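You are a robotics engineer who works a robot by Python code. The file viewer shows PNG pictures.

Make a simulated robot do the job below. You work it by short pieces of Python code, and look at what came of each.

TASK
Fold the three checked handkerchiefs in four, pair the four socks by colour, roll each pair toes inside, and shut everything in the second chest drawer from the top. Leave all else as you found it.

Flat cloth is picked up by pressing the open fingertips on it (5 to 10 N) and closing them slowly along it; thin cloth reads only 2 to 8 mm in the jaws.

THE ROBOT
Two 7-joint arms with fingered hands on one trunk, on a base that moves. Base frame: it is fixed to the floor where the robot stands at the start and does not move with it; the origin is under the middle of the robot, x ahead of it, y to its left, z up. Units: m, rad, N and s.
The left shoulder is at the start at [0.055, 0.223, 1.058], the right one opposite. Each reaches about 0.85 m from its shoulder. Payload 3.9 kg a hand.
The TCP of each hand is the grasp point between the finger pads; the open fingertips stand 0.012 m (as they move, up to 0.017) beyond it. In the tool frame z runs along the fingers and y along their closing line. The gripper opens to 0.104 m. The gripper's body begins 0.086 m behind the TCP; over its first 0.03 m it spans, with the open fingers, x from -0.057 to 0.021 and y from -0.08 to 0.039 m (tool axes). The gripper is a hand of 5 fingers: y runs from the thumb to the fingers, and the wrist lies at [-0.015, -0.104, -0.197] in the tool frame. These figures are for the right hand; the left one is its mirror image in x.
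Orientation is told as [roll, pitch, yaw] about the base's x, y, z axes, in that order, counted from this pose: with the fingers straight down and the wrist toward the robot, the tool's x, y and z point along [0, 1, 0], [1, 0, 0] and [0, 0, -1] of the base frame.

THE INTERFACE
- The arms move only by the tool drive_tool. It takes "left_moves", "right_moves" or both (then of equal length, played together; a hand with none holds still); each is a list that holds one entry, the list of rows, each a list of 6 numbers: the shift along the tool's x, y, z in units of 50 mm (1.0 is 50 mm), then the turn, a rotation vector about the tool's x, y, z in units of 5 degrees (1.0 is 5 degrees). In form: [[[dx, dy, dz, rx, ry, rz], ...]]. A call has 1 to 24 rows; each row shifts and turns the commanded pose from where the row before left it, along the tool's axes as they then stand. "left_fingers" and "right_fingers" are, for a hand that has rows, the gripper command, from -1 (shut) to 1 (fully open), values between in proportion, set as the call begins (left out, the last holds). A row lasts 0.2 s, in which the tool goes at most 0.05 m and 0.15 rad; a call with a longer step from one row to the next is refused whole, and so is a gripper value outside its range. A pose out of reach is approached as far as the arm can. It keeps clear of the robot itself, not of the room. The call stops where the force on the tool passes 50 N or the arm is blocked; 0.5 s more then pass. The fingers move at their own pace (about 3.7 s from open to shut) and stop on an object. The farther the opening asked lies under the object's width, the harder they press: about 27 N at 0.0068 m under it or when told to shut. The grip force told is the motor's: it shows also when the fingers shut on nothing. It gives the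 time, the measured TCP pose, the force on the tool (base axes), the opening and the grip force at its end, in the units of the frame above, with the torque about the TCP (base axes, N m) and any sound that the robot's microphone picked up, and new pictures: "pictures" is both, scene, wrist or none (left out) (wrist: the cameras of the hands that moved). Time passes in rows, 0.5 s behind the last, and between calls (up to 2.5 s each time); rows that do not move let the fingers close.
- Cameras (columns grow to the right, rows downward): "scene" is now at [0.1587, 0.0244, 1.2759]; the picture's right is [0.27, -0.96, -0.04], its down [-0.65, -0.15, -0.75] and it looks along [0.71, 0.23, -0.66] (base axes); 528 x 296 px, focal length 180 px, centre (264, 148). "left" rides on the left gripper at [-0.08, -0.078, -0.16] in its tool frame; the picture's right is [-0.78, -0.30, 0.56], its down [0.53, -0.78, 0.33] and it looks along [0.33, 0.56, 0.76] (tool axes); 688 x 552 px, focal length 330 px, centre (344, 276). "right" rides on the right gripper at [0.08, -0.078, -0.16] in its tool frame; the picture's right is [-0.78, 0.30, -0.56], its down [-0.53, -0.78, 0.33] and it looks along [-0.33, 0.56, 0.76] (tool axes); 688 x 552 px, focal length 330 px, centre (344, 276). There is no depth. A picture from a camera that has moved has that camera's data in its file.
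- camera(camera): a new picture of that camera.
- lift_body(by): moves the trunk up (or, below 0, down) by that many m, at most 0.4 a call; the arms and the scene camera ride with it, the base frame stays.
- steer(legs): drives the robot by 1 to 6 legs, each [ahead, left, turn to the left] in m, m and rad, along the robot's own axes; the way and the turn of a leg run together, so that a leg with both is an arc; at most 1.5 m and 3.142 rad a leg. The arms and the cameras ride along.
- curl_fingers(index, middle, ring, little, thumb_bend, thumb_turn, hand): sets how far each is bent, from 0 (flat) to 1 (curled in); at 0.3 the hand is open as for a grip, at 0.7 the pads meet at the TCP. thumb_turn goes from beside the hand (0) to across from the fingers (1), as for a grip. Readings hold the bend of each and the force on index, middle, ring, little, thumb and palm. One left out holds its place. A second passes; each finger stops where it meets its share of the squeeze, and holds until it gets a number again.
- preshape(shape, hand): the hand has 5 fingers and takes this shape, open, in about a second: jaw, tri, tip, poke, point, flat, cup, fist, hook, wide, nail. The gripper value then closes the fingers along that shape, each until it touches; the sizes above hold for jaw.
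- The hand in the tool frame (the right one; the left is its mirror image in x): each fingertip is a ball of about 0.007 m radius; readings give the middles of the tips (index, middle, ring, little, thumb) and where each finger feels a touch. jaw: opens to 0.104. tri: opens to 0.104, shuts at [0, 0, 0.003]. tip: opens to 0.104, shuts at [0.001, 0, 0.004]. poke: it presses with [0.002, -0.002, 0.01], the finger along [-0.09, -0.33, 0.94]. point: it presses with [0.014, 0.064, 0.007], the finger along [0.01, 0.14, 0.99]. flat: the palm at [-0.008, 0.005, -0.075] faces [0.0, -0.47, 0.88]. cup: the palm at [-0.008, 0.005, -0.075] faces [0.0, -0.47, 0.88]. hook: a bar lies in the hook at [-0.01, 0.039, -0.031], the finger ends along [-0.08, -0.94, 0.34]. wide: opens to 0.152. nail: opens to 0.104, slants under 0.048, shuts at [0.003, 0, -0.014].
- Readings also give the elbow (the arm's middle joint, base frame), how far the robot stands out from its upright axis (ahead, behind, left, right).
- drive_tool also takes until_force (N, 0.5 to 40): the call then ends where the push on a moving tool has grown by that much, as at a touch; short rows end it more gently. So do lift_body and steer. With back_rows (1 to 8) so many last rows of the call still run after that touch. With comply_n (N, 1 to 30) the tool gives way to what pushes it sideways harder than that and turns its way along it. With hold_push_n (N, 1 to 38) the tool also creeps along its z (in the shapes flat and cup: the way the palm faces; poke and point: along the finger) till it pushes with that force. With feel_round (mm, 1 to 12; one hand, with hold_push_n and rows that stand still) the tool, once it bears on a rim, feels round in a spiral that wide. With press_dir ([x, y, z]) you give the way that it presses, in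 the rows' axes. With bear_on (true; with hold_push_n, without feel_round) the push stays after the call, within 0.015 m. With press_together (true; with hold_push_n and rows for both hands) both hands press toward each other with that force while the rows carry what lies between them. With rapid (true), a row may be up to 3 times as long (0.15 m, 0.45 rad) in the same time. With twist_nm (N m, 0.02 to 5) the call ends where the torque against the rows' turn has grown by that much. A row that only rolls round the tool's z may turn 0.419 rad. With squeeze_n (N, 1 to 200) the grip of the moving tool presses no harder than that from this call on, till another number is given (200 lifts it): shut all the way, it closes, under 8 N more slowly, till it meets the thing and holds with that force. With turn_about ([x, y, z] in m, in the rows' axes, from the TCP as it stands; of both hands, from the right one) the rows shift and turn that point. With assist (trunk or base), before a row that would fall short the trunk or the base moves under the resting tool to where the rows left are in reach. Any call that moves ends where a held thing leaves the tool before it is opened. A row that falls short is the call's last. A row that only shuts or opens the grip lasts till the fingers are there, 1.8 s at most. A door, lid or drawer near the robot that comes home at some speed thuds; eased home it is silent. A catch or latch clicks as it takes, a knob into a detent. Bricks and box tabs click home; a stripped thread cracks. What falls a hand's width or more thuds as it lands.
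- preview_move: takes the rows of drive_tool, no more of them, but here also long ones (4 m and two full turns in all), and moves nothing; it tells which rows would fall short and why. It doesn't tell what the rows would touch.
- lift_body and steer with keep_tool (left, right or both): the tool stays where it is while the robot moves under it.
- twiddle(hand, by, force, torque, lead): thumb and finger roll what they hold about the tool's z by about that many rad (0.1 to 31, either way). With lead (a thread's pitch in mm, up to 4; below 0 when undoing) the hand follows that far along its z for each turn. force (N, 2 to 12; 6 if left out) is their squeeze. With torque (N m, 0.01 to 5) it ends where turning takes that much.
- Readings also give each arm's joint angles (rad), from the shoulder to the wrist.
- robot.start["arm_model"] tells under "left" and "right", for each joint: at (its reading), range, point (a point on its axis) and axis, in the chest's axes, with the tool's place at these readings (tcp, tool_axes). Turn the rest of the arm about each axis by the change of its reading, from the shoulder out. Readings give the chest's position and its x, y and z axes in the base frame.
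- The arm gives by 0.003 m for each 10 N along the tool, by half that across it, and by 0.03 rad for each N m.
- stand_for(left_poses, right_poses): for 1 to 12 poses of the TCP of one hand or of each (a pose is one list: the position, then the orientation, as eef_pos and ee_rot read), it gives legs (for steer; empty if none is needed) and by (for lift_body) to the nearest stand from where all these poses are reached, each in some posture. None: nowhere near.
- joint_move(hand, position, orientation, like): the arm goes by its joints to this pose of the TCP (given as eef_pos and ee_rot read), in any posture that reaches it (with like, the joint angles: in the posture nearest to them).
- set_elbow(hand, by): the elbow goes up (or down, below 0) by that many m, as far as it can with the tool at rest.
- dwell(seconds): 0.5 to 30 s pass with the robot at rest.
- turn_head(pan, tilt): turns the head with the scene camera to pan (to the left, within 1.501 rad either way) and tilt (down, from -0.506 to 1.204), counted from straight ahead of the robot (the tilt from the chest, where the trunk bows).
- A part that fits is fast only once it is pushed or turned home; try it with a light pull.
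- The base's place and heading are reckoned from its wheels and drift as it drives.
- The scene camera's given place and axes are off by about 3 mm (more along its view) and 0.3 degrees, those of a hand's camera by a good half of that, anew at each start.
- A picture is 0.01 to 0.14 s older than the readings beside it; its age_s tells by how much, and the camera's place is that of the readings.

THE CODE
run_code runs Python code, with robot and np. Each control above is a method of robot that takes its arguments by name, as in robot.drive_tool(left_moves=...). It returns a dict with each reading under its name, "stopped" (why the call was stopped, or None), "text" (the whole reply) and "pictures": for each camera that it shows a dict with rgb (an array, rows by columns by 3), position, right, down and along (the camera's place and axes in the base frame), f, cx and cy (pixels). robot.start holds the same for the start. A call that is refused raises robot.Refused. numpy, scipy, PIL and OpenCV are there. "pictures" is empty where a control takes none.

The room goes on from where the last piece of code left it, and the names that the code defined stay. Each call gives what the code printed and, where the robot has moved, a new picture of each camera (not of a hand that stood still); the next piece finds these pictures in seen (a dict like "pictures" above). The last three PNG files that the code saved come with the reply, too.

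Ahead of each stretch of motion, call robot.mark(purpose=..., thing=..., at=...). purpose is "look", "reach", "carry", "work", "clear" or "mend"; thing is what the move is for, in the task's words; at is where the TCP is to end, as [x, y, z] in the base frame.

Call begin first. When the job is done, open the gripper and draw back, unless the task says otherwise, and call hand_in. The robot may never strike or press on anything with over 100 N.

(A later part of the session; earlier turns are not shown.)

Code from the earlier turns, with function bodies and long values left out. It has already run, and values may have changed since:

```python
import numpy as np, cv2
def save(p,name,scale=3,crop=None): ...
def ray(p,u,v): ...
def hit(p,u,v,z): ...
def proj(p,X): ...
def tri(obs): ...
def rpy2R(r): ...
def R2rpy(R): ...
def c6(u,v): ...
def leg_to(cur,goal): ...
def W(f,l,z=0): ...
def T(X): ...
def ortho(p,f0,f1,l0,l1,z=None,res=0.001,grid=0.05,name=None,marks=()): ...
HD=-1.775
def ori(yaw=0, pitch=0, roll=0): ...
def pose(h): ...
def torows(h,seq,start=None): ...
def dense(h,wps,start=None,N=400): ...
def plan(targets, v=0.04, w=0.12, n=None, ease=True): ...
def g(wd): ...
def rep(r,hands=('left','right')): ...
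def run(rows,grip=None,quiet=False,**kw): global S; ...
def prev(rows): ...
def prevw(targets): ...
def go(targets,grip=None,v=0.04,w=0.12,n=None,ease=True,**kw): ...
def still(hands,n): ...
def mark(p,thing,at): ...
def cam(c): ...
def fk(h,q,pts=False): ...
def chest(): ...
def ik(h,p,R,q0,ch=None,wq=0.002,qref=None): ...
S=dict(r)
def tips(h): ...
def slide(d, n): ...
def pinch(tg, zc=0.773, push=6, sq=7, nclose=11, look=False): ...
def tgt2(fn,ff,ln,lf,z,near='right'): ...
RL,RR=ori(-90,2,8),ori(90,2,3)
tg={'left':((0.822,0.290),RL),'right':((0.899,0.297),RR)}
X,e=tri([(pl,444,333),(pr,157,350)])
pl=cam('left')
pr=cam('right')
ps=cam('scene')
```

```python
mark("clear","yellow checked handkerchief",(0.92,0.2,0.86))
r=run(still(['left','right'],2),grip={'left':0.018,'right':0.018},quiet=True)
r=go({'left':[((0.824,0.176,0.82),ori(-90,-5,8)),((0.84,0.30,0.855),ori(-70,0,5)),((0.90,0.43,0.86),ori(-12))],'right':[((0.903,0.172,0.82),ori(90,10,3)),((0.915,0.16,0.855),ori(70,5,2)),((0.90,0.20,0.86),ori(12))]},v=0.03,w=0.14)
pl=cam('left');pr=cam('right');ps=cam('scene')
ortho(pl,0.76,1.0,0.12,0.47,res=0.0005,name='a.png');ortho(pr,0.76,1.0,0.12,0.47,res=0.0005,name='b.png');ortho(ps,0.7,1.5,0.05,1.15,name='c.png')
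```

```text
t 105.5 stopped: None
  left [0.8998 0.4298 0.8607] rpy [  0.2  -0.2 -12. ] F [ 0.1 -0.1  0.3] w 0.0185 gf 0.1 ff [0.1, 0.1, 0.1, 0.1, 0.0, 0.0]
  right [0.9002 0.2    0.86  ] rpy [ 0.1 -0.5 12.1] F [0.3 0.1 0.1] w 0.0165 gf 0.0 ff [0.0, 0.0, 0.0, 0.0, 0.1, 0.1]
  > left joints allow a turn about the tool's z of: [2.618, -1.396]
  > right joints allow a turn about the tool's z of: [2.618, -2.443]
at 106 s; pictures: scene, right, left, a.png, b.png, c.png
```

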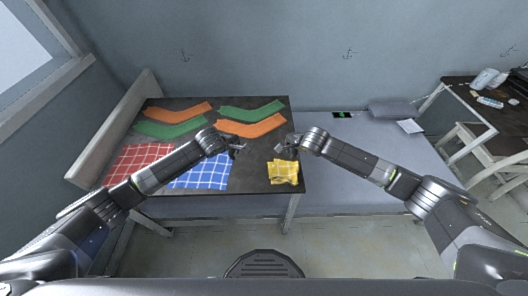

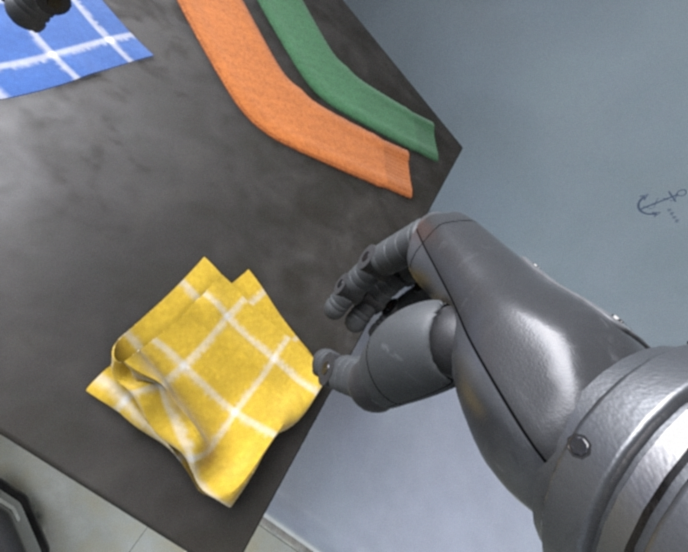

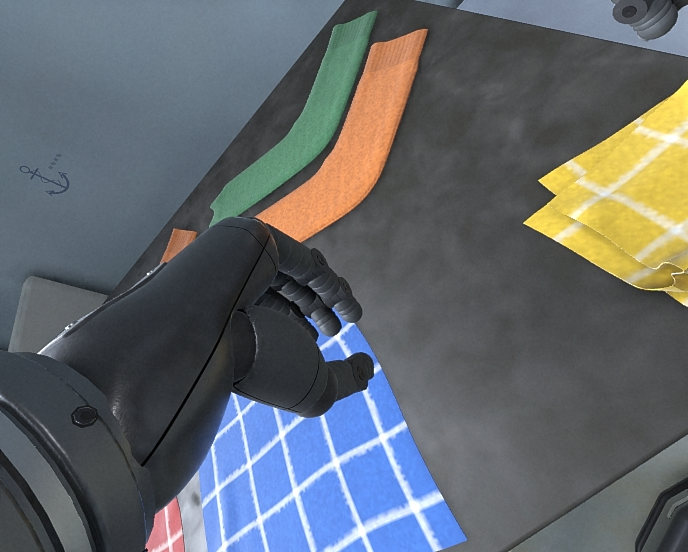

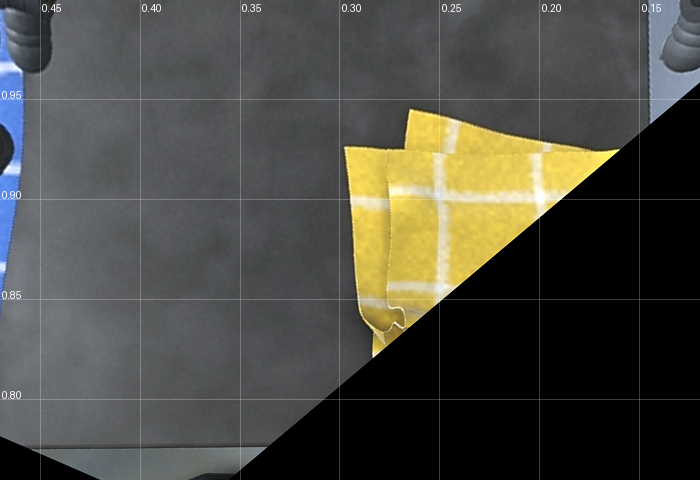

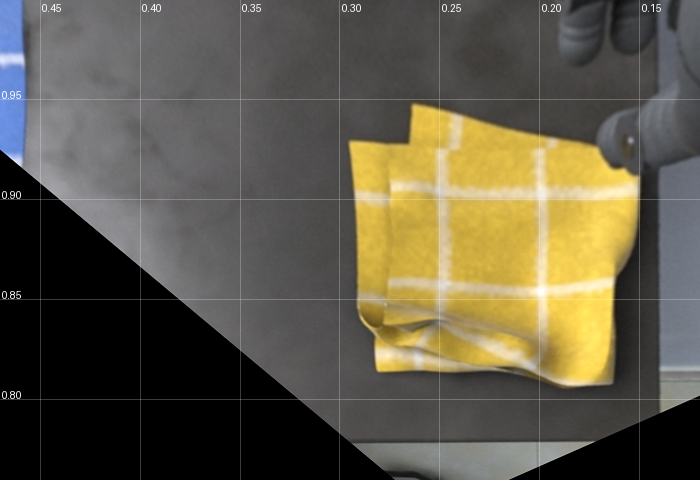

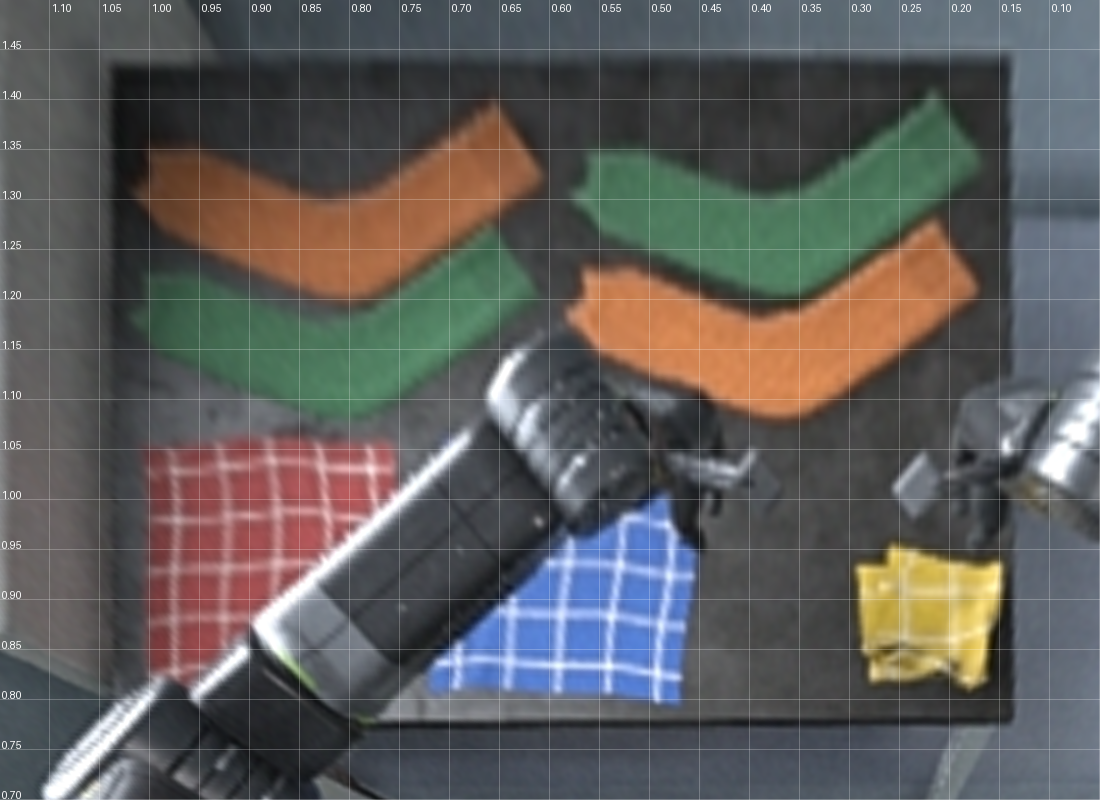

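```python
def base(): 
    x,y,h=S['robot x, y, heading'];t=T([x,y,0]);return np.array([t[0],t[1],np.degrees(h-HD)])
def drive(*goals,**kw):
    global S
    cur=S['robot x, y, heading'];legs=[]
    for f_,l_,h_ in goals:
        w_=W(f_,l_);gl=[w_[0],w_[1],HD+np.radians(h_)];legs.append(leg_to(cur,gl));cur=gl
    r=robot.steer(legs=legs,**kw);S=dict(r);print('base',base(),r['stopped'],r['stands out']);return r
mark("reach","blue checked handkerchief",(0.918,0.487,0.80))
drive((0.41,0.595,0))
r=go({'left':[((0.93,0.69,0.80),ori(-12))],'right':[((0.918,0.489,0.80),ori(8))]},grip={'left':0.054,'right':0.054},n=6)
pl=cam('left');pr=cam('right');ps=cam('scene')
ortho(pl,0.76,1.1,0.42,0.78,res=0.0005,name='a.png');ortho(pr,0.76,1.1,0.42,0.78,res=0.0005,name='b.png')
```

```text
base [0.41   0.6    0.4011] None [0.56, 0.32, 0.46, 0.46]
t 109.8 stopped: None
  left [0.929  0.6892 0.8004] rpy [  0.2   0.2 -11.8] F [ 0.2 -0.3  0.5] w 0.053 gf 0.1 ff [0.1, 0.1, 0.1, 0.0, 0.0, 0.0]
  right [0.9182 0.4874 0.7997] rpy [0.2 0.  8.2] F [0.3 0.2 0.2] w 0.053 gf 0.0 ff [0.0, 0.0, 0.1, 0.1, 0.0, 0.0]
  > left joints allow a turn about the tool's z of: [1.745, -1.92]
  > right joints allow a turn about the tool's z of: [2.269, -2.094]
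at 110 s; pictures: scene, right, left, a.png, b.png
```

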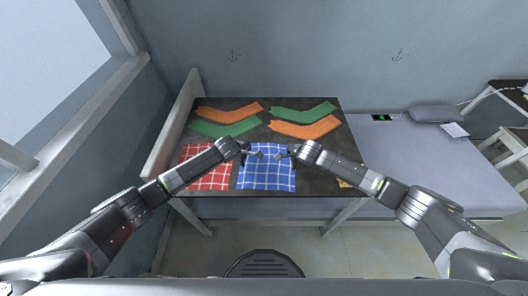

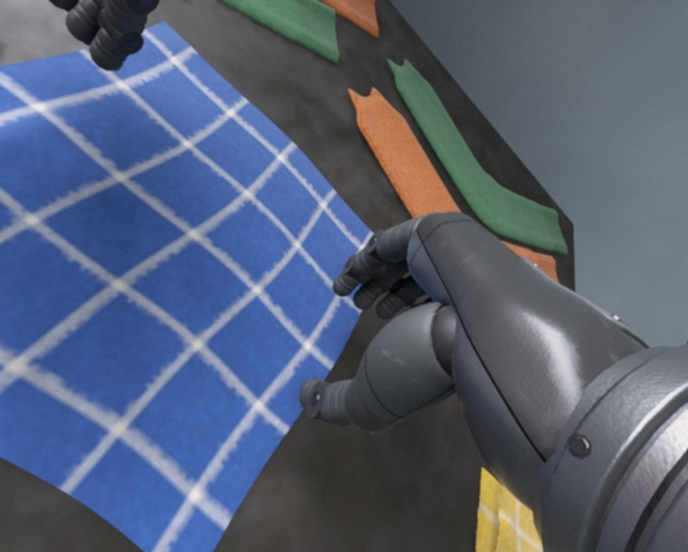

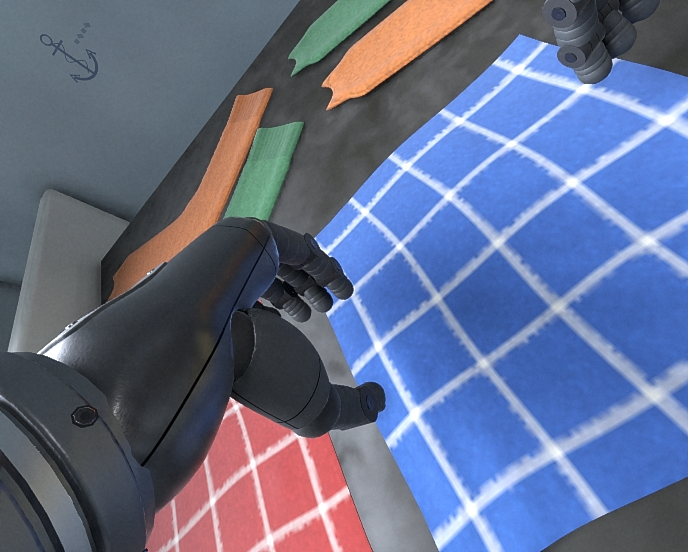

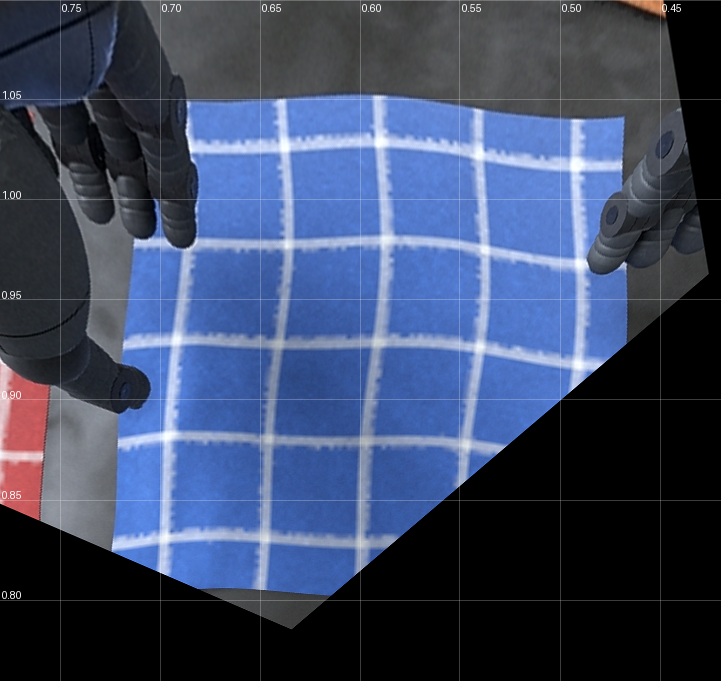

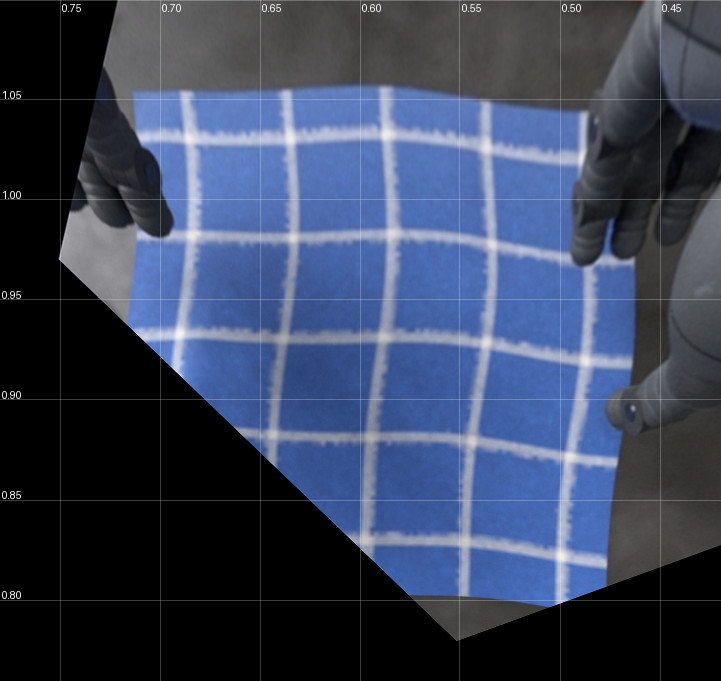

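```python
tg={'left':((0.930,0.689),ori(-12,2)),'right':((0.919,0.493),ori(8,2))}
go({h:[((p[0],p[1],0.782),R)] for h,(p,R) in tg.items()},n=2,quiet=True)
mark("work","blue checked handkerchief",(0.94,0.493,0.898))
pinch(tg)
save(cam('left'),'a.png',1.5,(260,0,688,420))
r=go({'left':[((0.93,0.688,0.81),ori(-12,2)),((0.945,0.690,0.898),ori(-10,15))],'right':[((0.922,0.494,0.81),ori(8,2)),((0.945,0.494,0.898),ori(10,15))]},v=0.016)
pl=cam('left');pr=cam('right');ps=cam('scene')
```

```text
touch {'left': (array([0.9299, 0.6885, 0.7725]), 7.3), 'right': (array([0.92  , 0.4941, 0.7733]), 7.3)}
t 117.5 stopped: None
  left [0.9294 0.6887 0.7729] rpy [ -0.2  -2.1 -12.1] F [-1.2 -0.3  5.6] w 0.0 gf 7.2 ff [0.0, 0.0, 0.0, 0.0, 0.1, 0.0]
  right [0.9197 0.4933 0.7731] rpy [ 0.  -2.2  8.3] F [-0.7 -1.   7. ] w 0.0 gf 7.2 ff [0.1, 0.1, 0.0, 0.0, 0.0, 0.0]
  > left_mean force: [0.09, 1.58, 5.86]
  > right_mean force: [-0.23, 0.4, 5.91]
  > left joints allow a turn about the tool's z of: [1.745, -1.92]
  > right joints allow a turn about the tool's z of: [2.094, -0.698]
t 119.9 stopped: None
  left [0.9458 0.6899 0.8952] rpy [  0.4 -15.  -10.2] F [-1.   0.1 -0.3] w 0.0 gf 3.3 ff [0.1, 0.0, 0.0, 0.0, 0.1, 0.0]
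  right [0.9455 0.4928 0.8942] rpy [  0.3 -14.7   9.6] F [0.2 0.  0. ] w 0.0 gf 3.3 ff [0.0, 0.1, 0.1, 0.0, 0.1, 0.1]
  > left joints allow a turn about the tool's z of: [3.491, -2.094]
  > right joints allow a turn about the tool's z of: [2.094, -0.873]
at 120 s; pictures: scene, right, left, a.png
```

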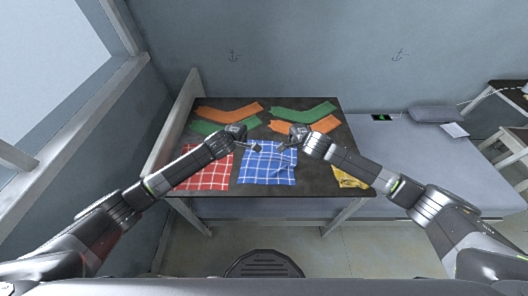

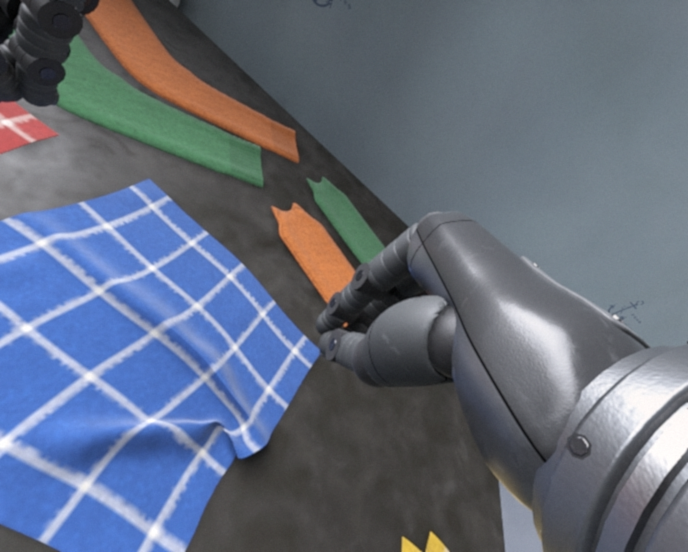

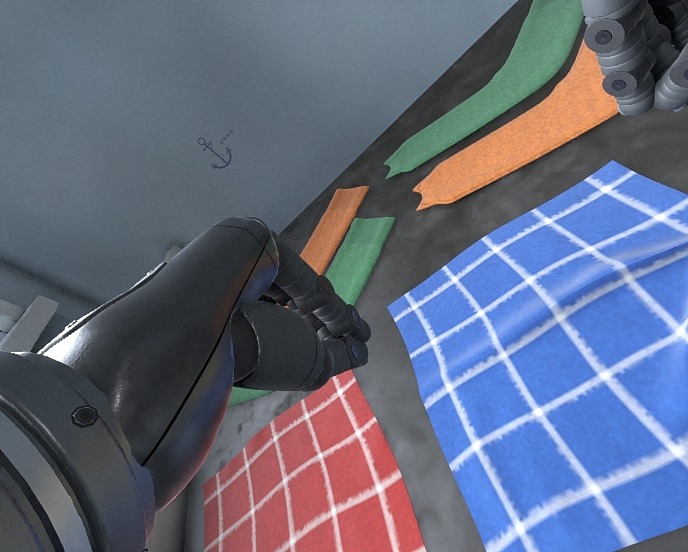

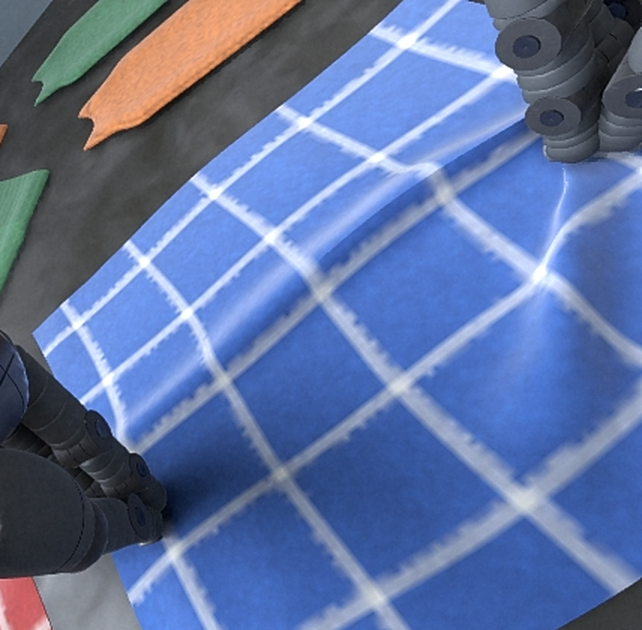

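```python
ortho(pl,0.76,1.1,0.42,0.78,res=0.0005,name='a.png');ortho(pr,0.76,1.1,0.42,0.78,res=0.0005,name='b.png');ortho(ps,0.76,1.1,0.42,0.78,res=0.0005,name='c.png')
```

```text
at 120 s; pictures: a.png, b.png, c.png
```

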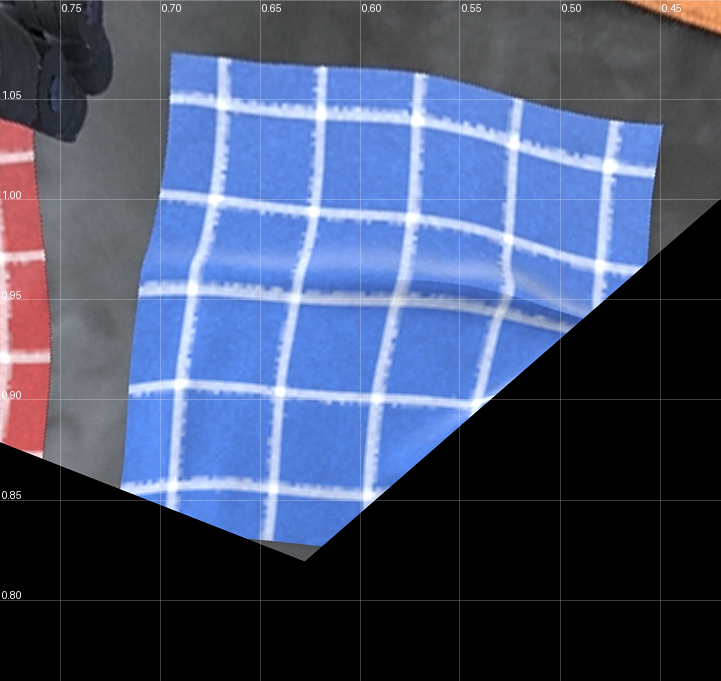

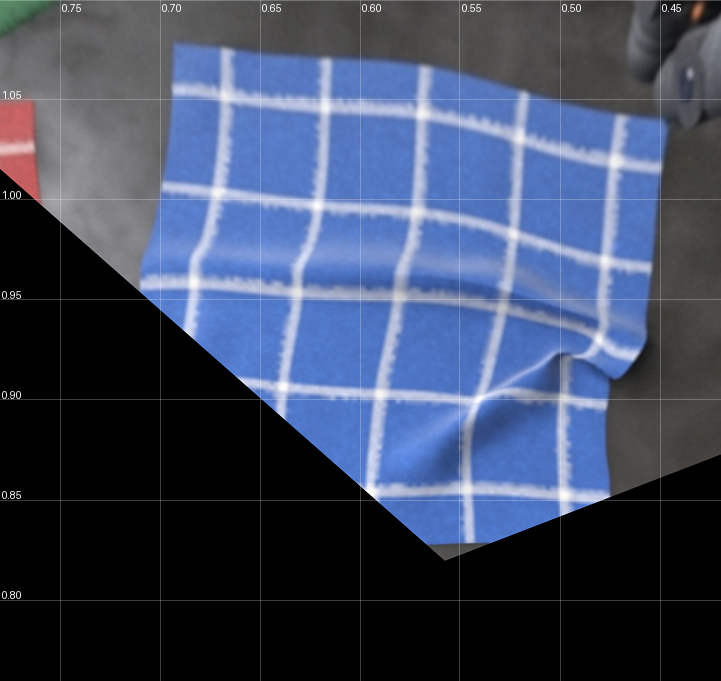

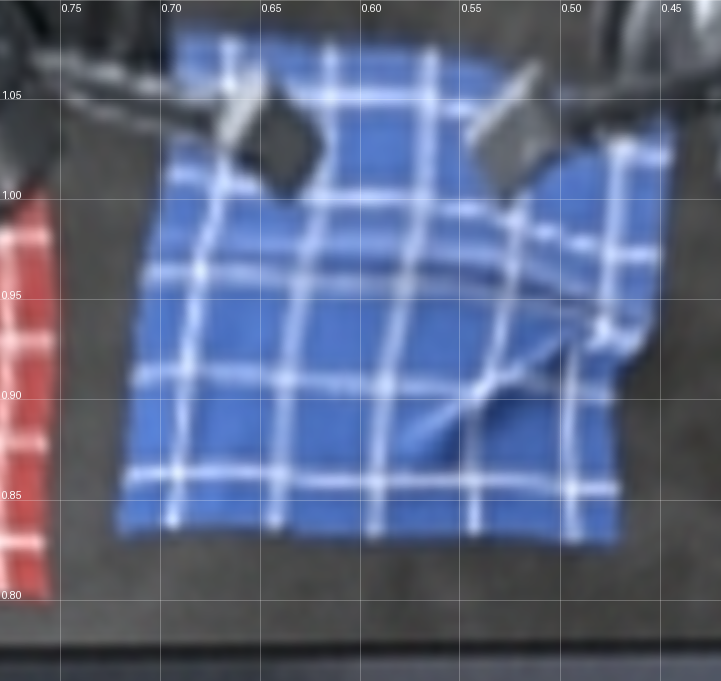

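```python
def mom(r,hands):
    for h in hands:
        p,R=pose(h);M=R.T@np.array(r[h+'_moment']);Fz=r[h+'_wrist_force'][2]
        print(' ',h,'Fz',Fz,'M tool',np.round(M,2),'tip z',np.round(tips(h)[:,2],4))
def touch(tg,zc=0.773,push=8):
    rows=plan({h:[((p[0],p[1],zc+0.001),R)] for h,(p,R) in tg.items()},n=2)
    for h in rows: rows[h]+=[[0.]*6]*2
    r=run(rows,hold_push_n=push);mom(r,tg);return r
mark("mend","blue checked handkerchief",(0.934,0.493,0.773))
tg={'left':((0.955,0.682),ori(-14)),'right':((0.934,0.494),ori(7))}
r=go({h:[((p[0],p[1],0.782),R)] for h,(p,R) in tg.items()},grip={'left':0.05,'right':0.05},v=0.018,quiet=True);mom(r,tg)
r=touch(tg)
```

```text
left Fz 0.7 M tool [ 0.03 -0.   -0.01] tip z [0.778  0.7778 0.782  0.7934 0.7784]
  right Fz 0.4 M tool [ 0.06 -0.05 -0.  ] tip z [0.7766 0.777  0.7807 0.7936 0.7779]
t 123.8 stopped: None
  left [0.9552 0.6817 0.7715] rpy [ -0.1  -0.3 -14. ] F [0.3 1.4 8.9] w 0.05 gf 0.0 ff [0.0, 0.1, 0.1, 0.0, 0.6, 0.0]
  right [0.9349 0.495  0.7721] rpy [ 0.  -0.1  7. ] F [-1.4 -1.  10.7] w 0.0498 gf 0.1 ff [1.3, 0.1, 0.0, 0.0, 0.0, 0.0]
  > left_mean force: [0.84, -0.64, 8.74]
  > left_touch: [-, -, -, -, [-0.0029, -0.0371, 0.012]]
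  > right_mean force: [-0.65, 1.1, 9.88]
  > right_touch: [[0.0102, 0.0333, 0.012], -, -, -, -]
  > left joints allow a turn about the tool's z of: [1.222, -1.571]
  > right joints allow a turn about the tool's z of: [1.745, -1.745]
  left Fz 8.9 M tool [0.02 0.01 0.01] tip z [0.7677 0.7674 0.7717 0.7831 0.7679]
  right Fz 10.7 M tool [-0.04 -0.02 -0.01] tip z [0.7681 0.768  0.7716 0.7845 0.7689]
at 124 s; pictures: scene, right, left
```

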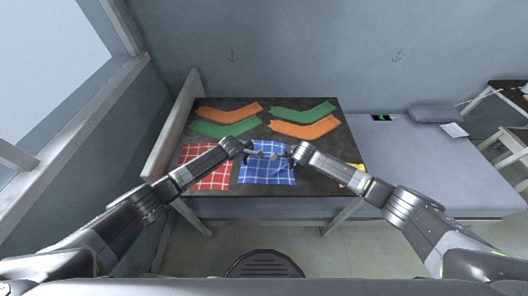

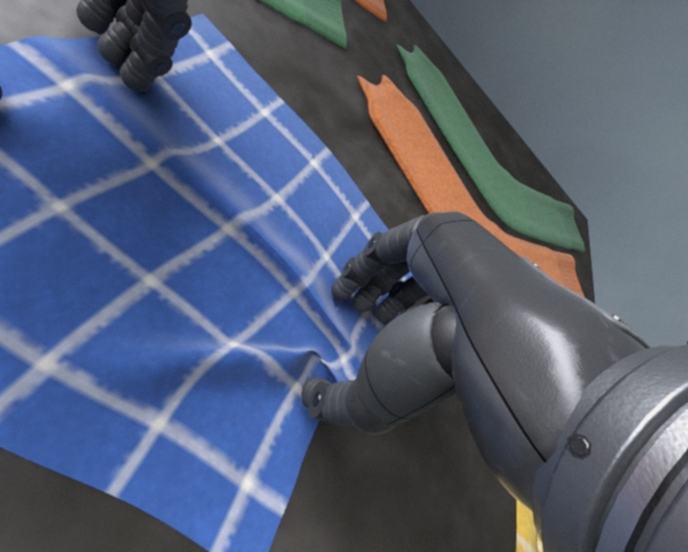

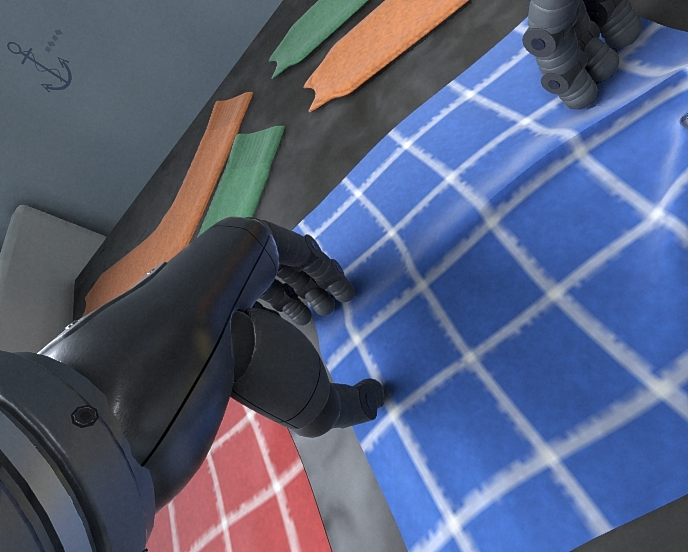

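```python
def close(hands,push=7,sq=7,n=10):
    r=run(still(hands,n),grip={h:0 for h in hands},hold_push_n=push,squeeze_n=sq)
    for h in hands: print(h,np.array(S[h+'_fingertips'])[[0,1,4]].tolist())
    return r
r=close(['left','right'])
```

```text
t 128.5 stopped: None
  left [0.9546 0.6804 0.7724] rpy [ -0.3   0.  -14. ] F [-1.2 -1.2  6.7] w 0.0 gf 7.2 ff [0.0, 0.1, 0.1, 0.0, 3.5, 0.0]
  right [0.9339 0.496  0.7731] rpy [0.1 0.2 7. ] F [-0.9  0.8  7.1] w 0.0 gf 6.9 ff [0.1, 0.0, 0.1, 0.1, 0.4, 0.1]
  > left_mean force: [-1.0, 1.39, 6.74]
  > left_touch: [-, -, -, -, [-0.0031, -0.0126, 0.0126]]
  > right_mean force: [1.39, 0.87, 6.96]
  > right_touch: [-, -, -, -, [0.0029, -0.0151, 0.0136]]
  > left joints allow a turn about the tool's z of: [1.396, -1.571]
  > right joints allow a turn about the tool's z of: [1.745, -1.745]
left [[-0.0068, 0.0025, 0.0041], [0.0111, 0.001, 0.0046], [0.0004, -0.0084, 0.0042]]
right [[0.0067, 0.0019, 0.0042], [-0.0111, 0.0035, 0.0045], [-0.0012, -0.0123, 0.0041]]
at 129 s; pictures: scene, right, left
```

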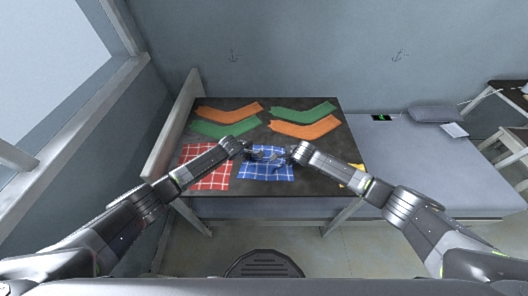

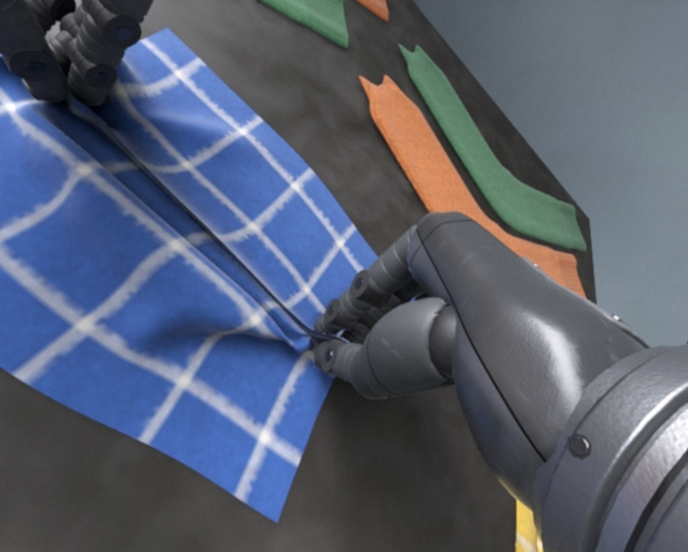

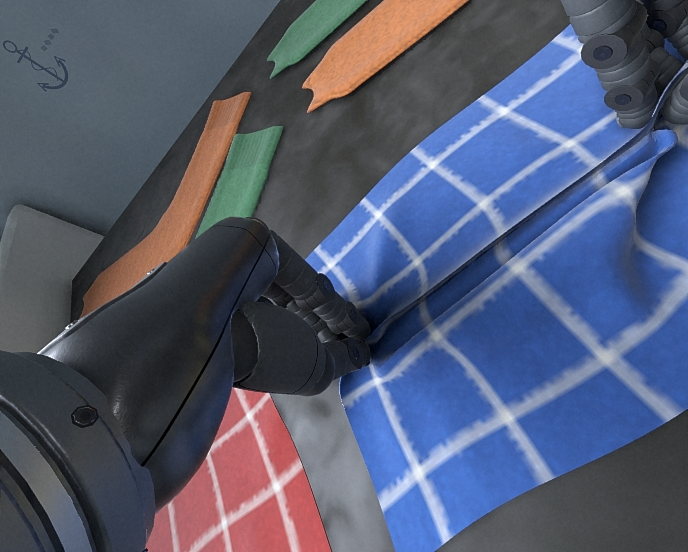

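```python
mark("work","blue checked handkerchief",(0.945,0.496,0.90))
r=go({'left':[((0.953,0.681,0.81),ori(-14)),((0.945,0.684,0.903),ori(-11,15))],'right':[((0.935,0.496,0.81),ori(7)),((0.945,0.495,0.903),ori(11,15))]},v=0.014)
pl=cam('left');pr=cam('right');ps=cam('scene')
```

```text
t 131.2 stopped: None
  left [0.9455 0.6841 0.8989] rpy [  0.4 -14.9 -11.2] F [-0.8 -3.2 -0.2] w 0.0 gf 7.0 ff [0.1, 0.1, 0.0, 0.1, 0.0, 0.0]
  right [0.9455 0.4943 0.8999] rpy [ -0.2 -15.2  11.2] F [ 0.2  3.  -0.3] w 0.0 gf 6.7 ff [0.0, 0.0, 0.1, 0.1, 0.0, 0.0]
  > left joints allow a turn about the tool's z of: [3.491, -1.92]
  > right joints allow a turn about the tool's z of: [2.094, -0.873]
at 131 s; pictures: scene, right, left
```

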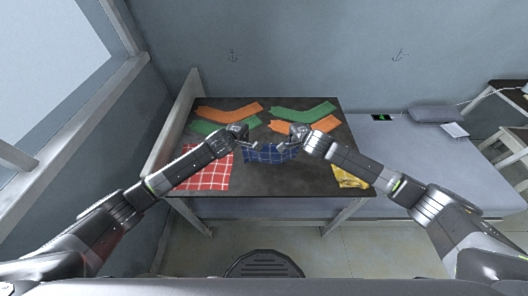

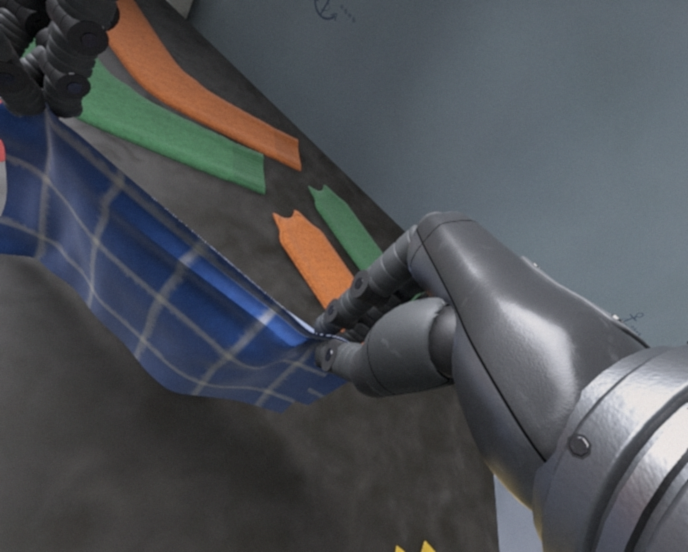

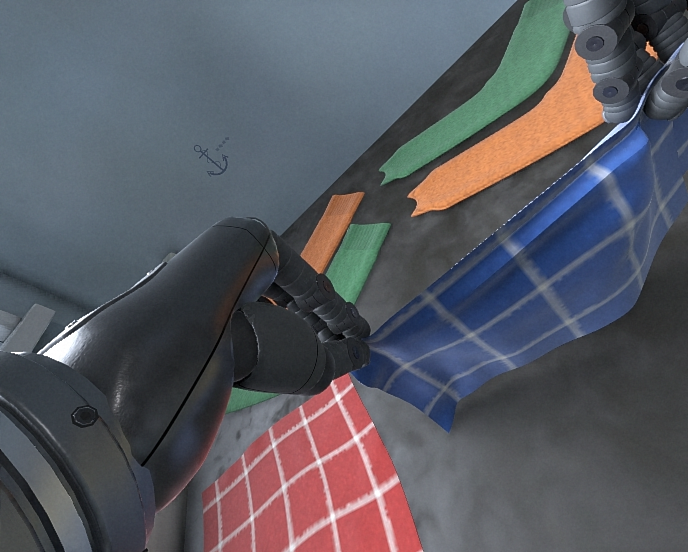

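```python
X,e=tri([(pr,135,357),(pl,577,336)]);print(T(X),e)
if X[2]<0.763:
    go({'left':[((0.95,0.682,0.915),ori(-11,15))],'right':[((0.95,0.496,0.915),ori(11,15))]},n=2,quiet=True)
mark("work","blue checked handkerchief",(0.818,0.496,0.783))
r=go({'left':[((0.918,0.682,0.878),ori(-11,20)),((0.86,0.682,0.818),ori(-11,28)),((0.816,0.682,0.783),ori(-12,30))],'right':[((0.918,0.496,0.878),ori(11,20)),((0.86,0.496,0.818),ori(12,28)),((0.816,0.496,0.783),ori(12,30))]},v=0.014)
mark("clear","blue checked handkerchief",(0.80,0.49,0.83))
r=run(still(['left','right'],2),grip={'left':0.02,'right':0.02},quiet=True)
r=go({'left':[((0.80,0.684,0.805),ori(-12,30)),((0.80,0.69,0.84),ori(-20,18))],'right':[((0.80,0.494,0.805),ori(12,30)),((0.81,0.485,0.84),ori(22,18))]},v=0.02)
pl=cam('left');pr=cam('right');ps=cam('scene')
ortho(pl,0.76,1.0,0.42,0.78,res=0.0005,name='a.png');ortho(pr,0.76,1.0,0.42,0.78,res=0.0005,name='b.png')
```

```text
[0.9287 0.5789 0.7648] [array([-0.1,  0. ]), array([-0. , -0.1])]
t 135.6 stopped: None
  left [0.8153 0.6828 0.7834] rpy [ -0.2 -29.9 -11.7] F [-1.3 -0.9 -0.3] w 0.0 gf 7.0 ff [0.0, 0.0, 0.0, 0.0, 0.0, 0.0]
  right [0.8153 0.4957 0.7824] rpy [  0.3 -29.9  11.7] F [0.1 0.5 0.5] w 0.0 gf 7.2 ff [0.1, 0.0, 0.0, 0.0, 0.0, 0.0]
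  > left joints allow a turn about the tool's z of: [5.411, -1.222]
  > right joints allow a turn about the tool's z of: [1.745, -2.094]
t 138.2 stopped: None
  left [0.8008 0.6896 0.8397] rpy [  0.4 -18.  -20.4] F [-0.2 -0.   0. ] w 0.0211 gf 0.1 ff [0.0, 0.0, 0.0, 0.0, 0.0, 0.0]
  right [0.8104 0.4851 0.8398] rpy [ -0.3 -17.9  22.1] F [0.1 0.  0.2] w 0.0197 gf 0.1 ff [0.0, 0.0, 0.0, 0.0, 0.1, 0.0]
  > left joints allow a turn about the tool's z of: [1.396, -1.745]
  > right joints allow a turn about the tool's z of: [2.094, -1.222]
at 138 s; pictures: scene, right, left, a.png, b.png
```

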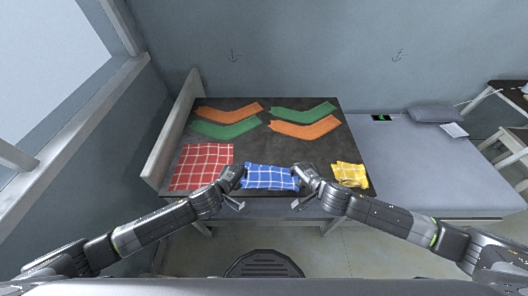

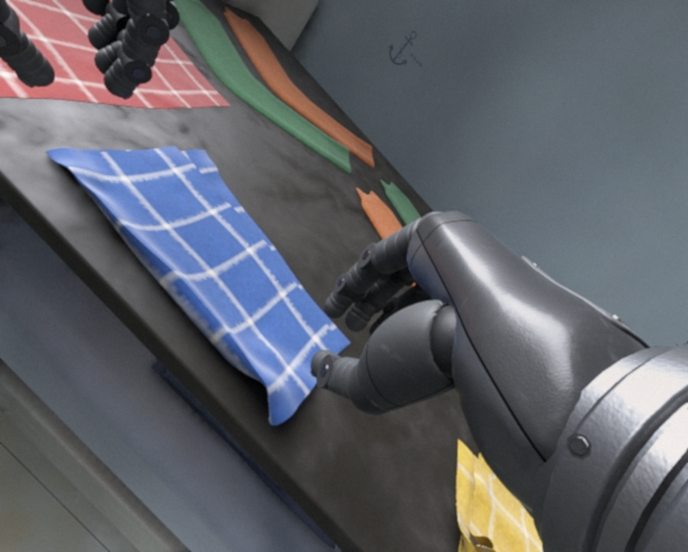

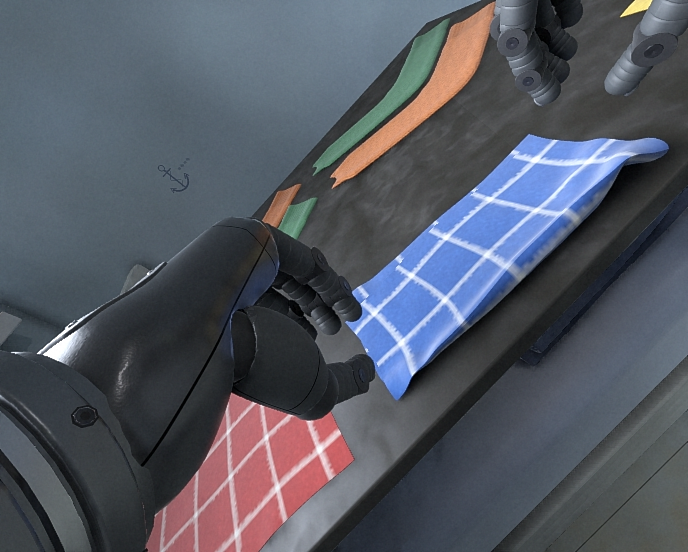

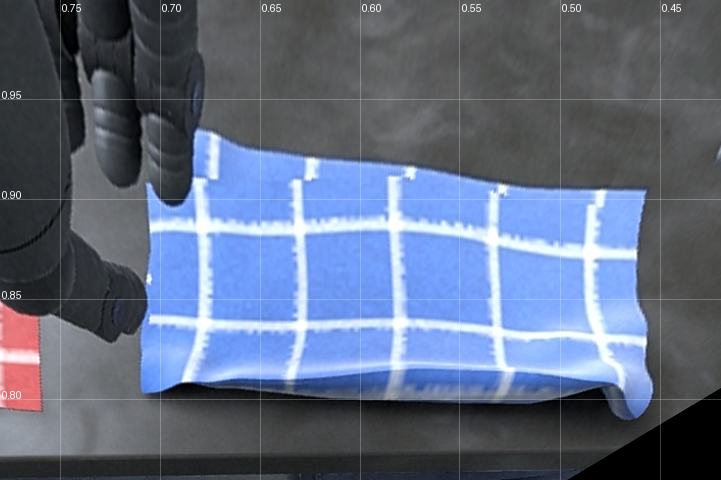

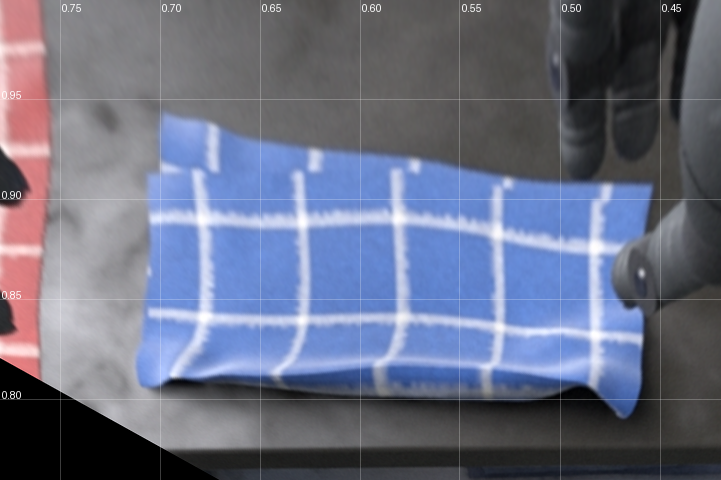

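```python
RL,RR=ori(-90,0.7,7),ori(90,0.3,3)
mark("reach","blue checked handkerchief",(0.895,0.581,0.774))
tg={'left':((0.819,0.579),RL),'right':((0.895,0.581),RR)}
r=go({'left':[((0.81,0.675,0.835),ori(-62,5,5)),((0.814,0.615,0.81),RL),((0.818,0.579,0.785),RL)],'right':[((0.87,0.475,0.835),ori(65,5,3)),((0.898,0.535,0.81),RR),((0.896,0.581,0.785),RR)]},grip={'left':0.048,'right':0.048},v=0.03,w=0.14,quiet=True);mom(r,tg)
r=touch(tg,zc=0.774)
```

```text
left Fz 0.4 M tool [ 0.04  0.03 -0.01] tip z [0.7807 0.784  0.7884 0.8025 0.7817]
  right Fz 0.4 M tool [ 0.04  0.01 -0.03] tip z [0.7815 0.7814 0.7837 0.7962 0.782 ]
t 143.5 stopped: None
  left [0.8194 0.5778 0.7723] rpy [  7.2  -0.9 -90. ] F [-1.5  2.2 10.8] w 0.0481 gf 0.1 ff [1.1, 0.0, 0.1, 0.0, 2.0, 0.1]
  right [0.8949 0.5819 0.7727] rpy [ 2.8 -0.2 90.2] F [-1.  -0.9  9.7] w 0.0485 gf 0.1 ff [0.1, 0.0, 0.0, 0.0, 0.0, 0.0]
  > left_mean force: [1.53, 1.35, 10.68]
  > left_touch: [[-0.0099, 0.0309, 0.012], -, -, -, [-0.003, -0.0365, 0.0128]]
  > right_mean force: [-0.74, 0.48, 9.95]
  > left joints allow a turn about the tool's z of: [1.571, 0.0]
  > right joints allow a turn about the tool's z of: [0.349, -0.349]
  left Fz 10.8 M tool [-0.17 -0.1   0.03] tip z [0.7683 0.7714 0.7759 0.7901 0.769 ]
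  right Fz 9.7 M tool [ 0.07 -0.09 -0.01] tip z [0.7688 0.77   0.7712 0.7837 0.7697]
at 143 s; pictures: scene, right, left
```

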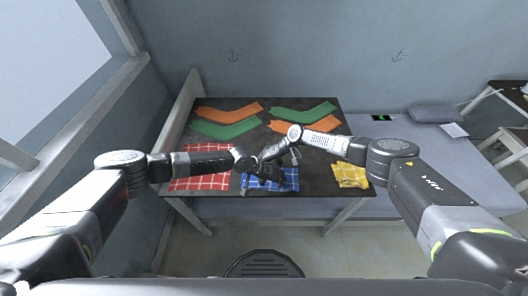

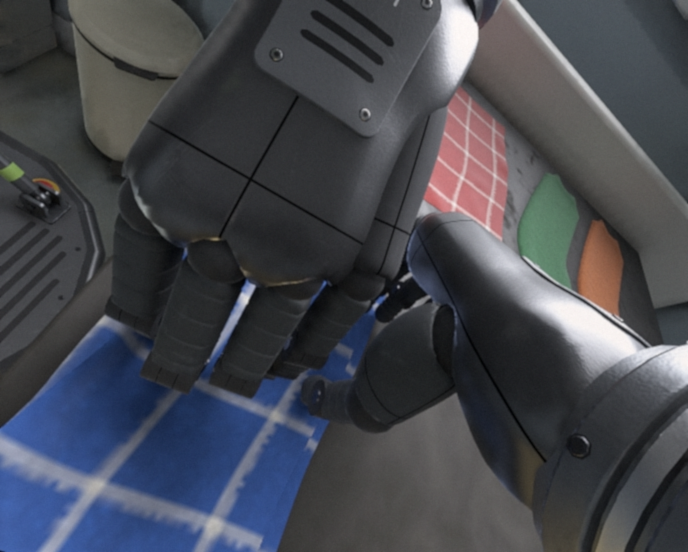

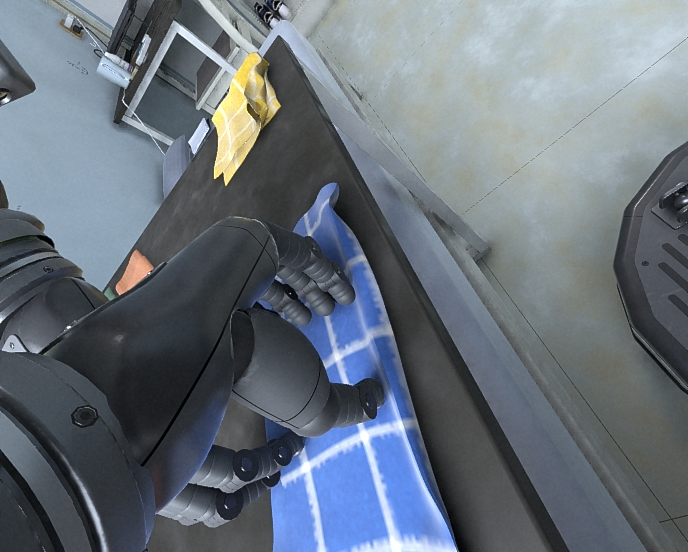

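```python
mark("work","blue checked handkerchief",(0.897,0.59,0.90))
r=close(['left','right'])
print(T(S['left_elbow']),T(S['right_elbow']),S['left_joint angles'],S['right_joint angles'])
save(cam('left'),'a.png',3,(200,200,500,552))
```

```text
t 148.1 stopped: None
  left [0.8201 0.5781 0.7733] rpy [  7.4  -0.7 -90. ] F [ 1.  -1.1  6.2] w 0.0 gf 6.6 ff [0.1, 0.1, 0.1, 0.0, 0.0, 0.0]
  right [0.895  0.5806 0.7731] rpy [ 2.8 -0.2 90.1] F [-0.5 -1.2  7.2] w 0.0 gf 7.1 ff [0.1, 0.1, 0.1, 0.1, 0.0, 0.0]
  > left_mean force: [-0.31, 0.2, 7.07]
  > right_mean force: [-0.78, 0.54, 6.94]
  > left joints allow a turn about the tool's z of: [1.571, 0.0]
  > right joints allow a turn about the tool's z of: [0.349, -0.524]
left [[-0.005, 0.0043, 0.0046], [0.01, 0.0043, 0.0058], [0.0014, -0.0113, 0.0044]]
right [[0.007, 0.0046, 0.0043], [-0.0115, 0.0038, 0.0035], [0.0011, -0.0097, 0.0031]]
[0.6805 0.9303 1.094 ] [0.7074 0.3119 1.111 ] [1.026, 0.38, -1.705, 1.412, 1.386, -0.548, -0.661] [1.107, 0.274, -1.705, 0.911, 2.075, -0.803, -1.264]
at 148 s; pictures: scene, right, left, a.png
```

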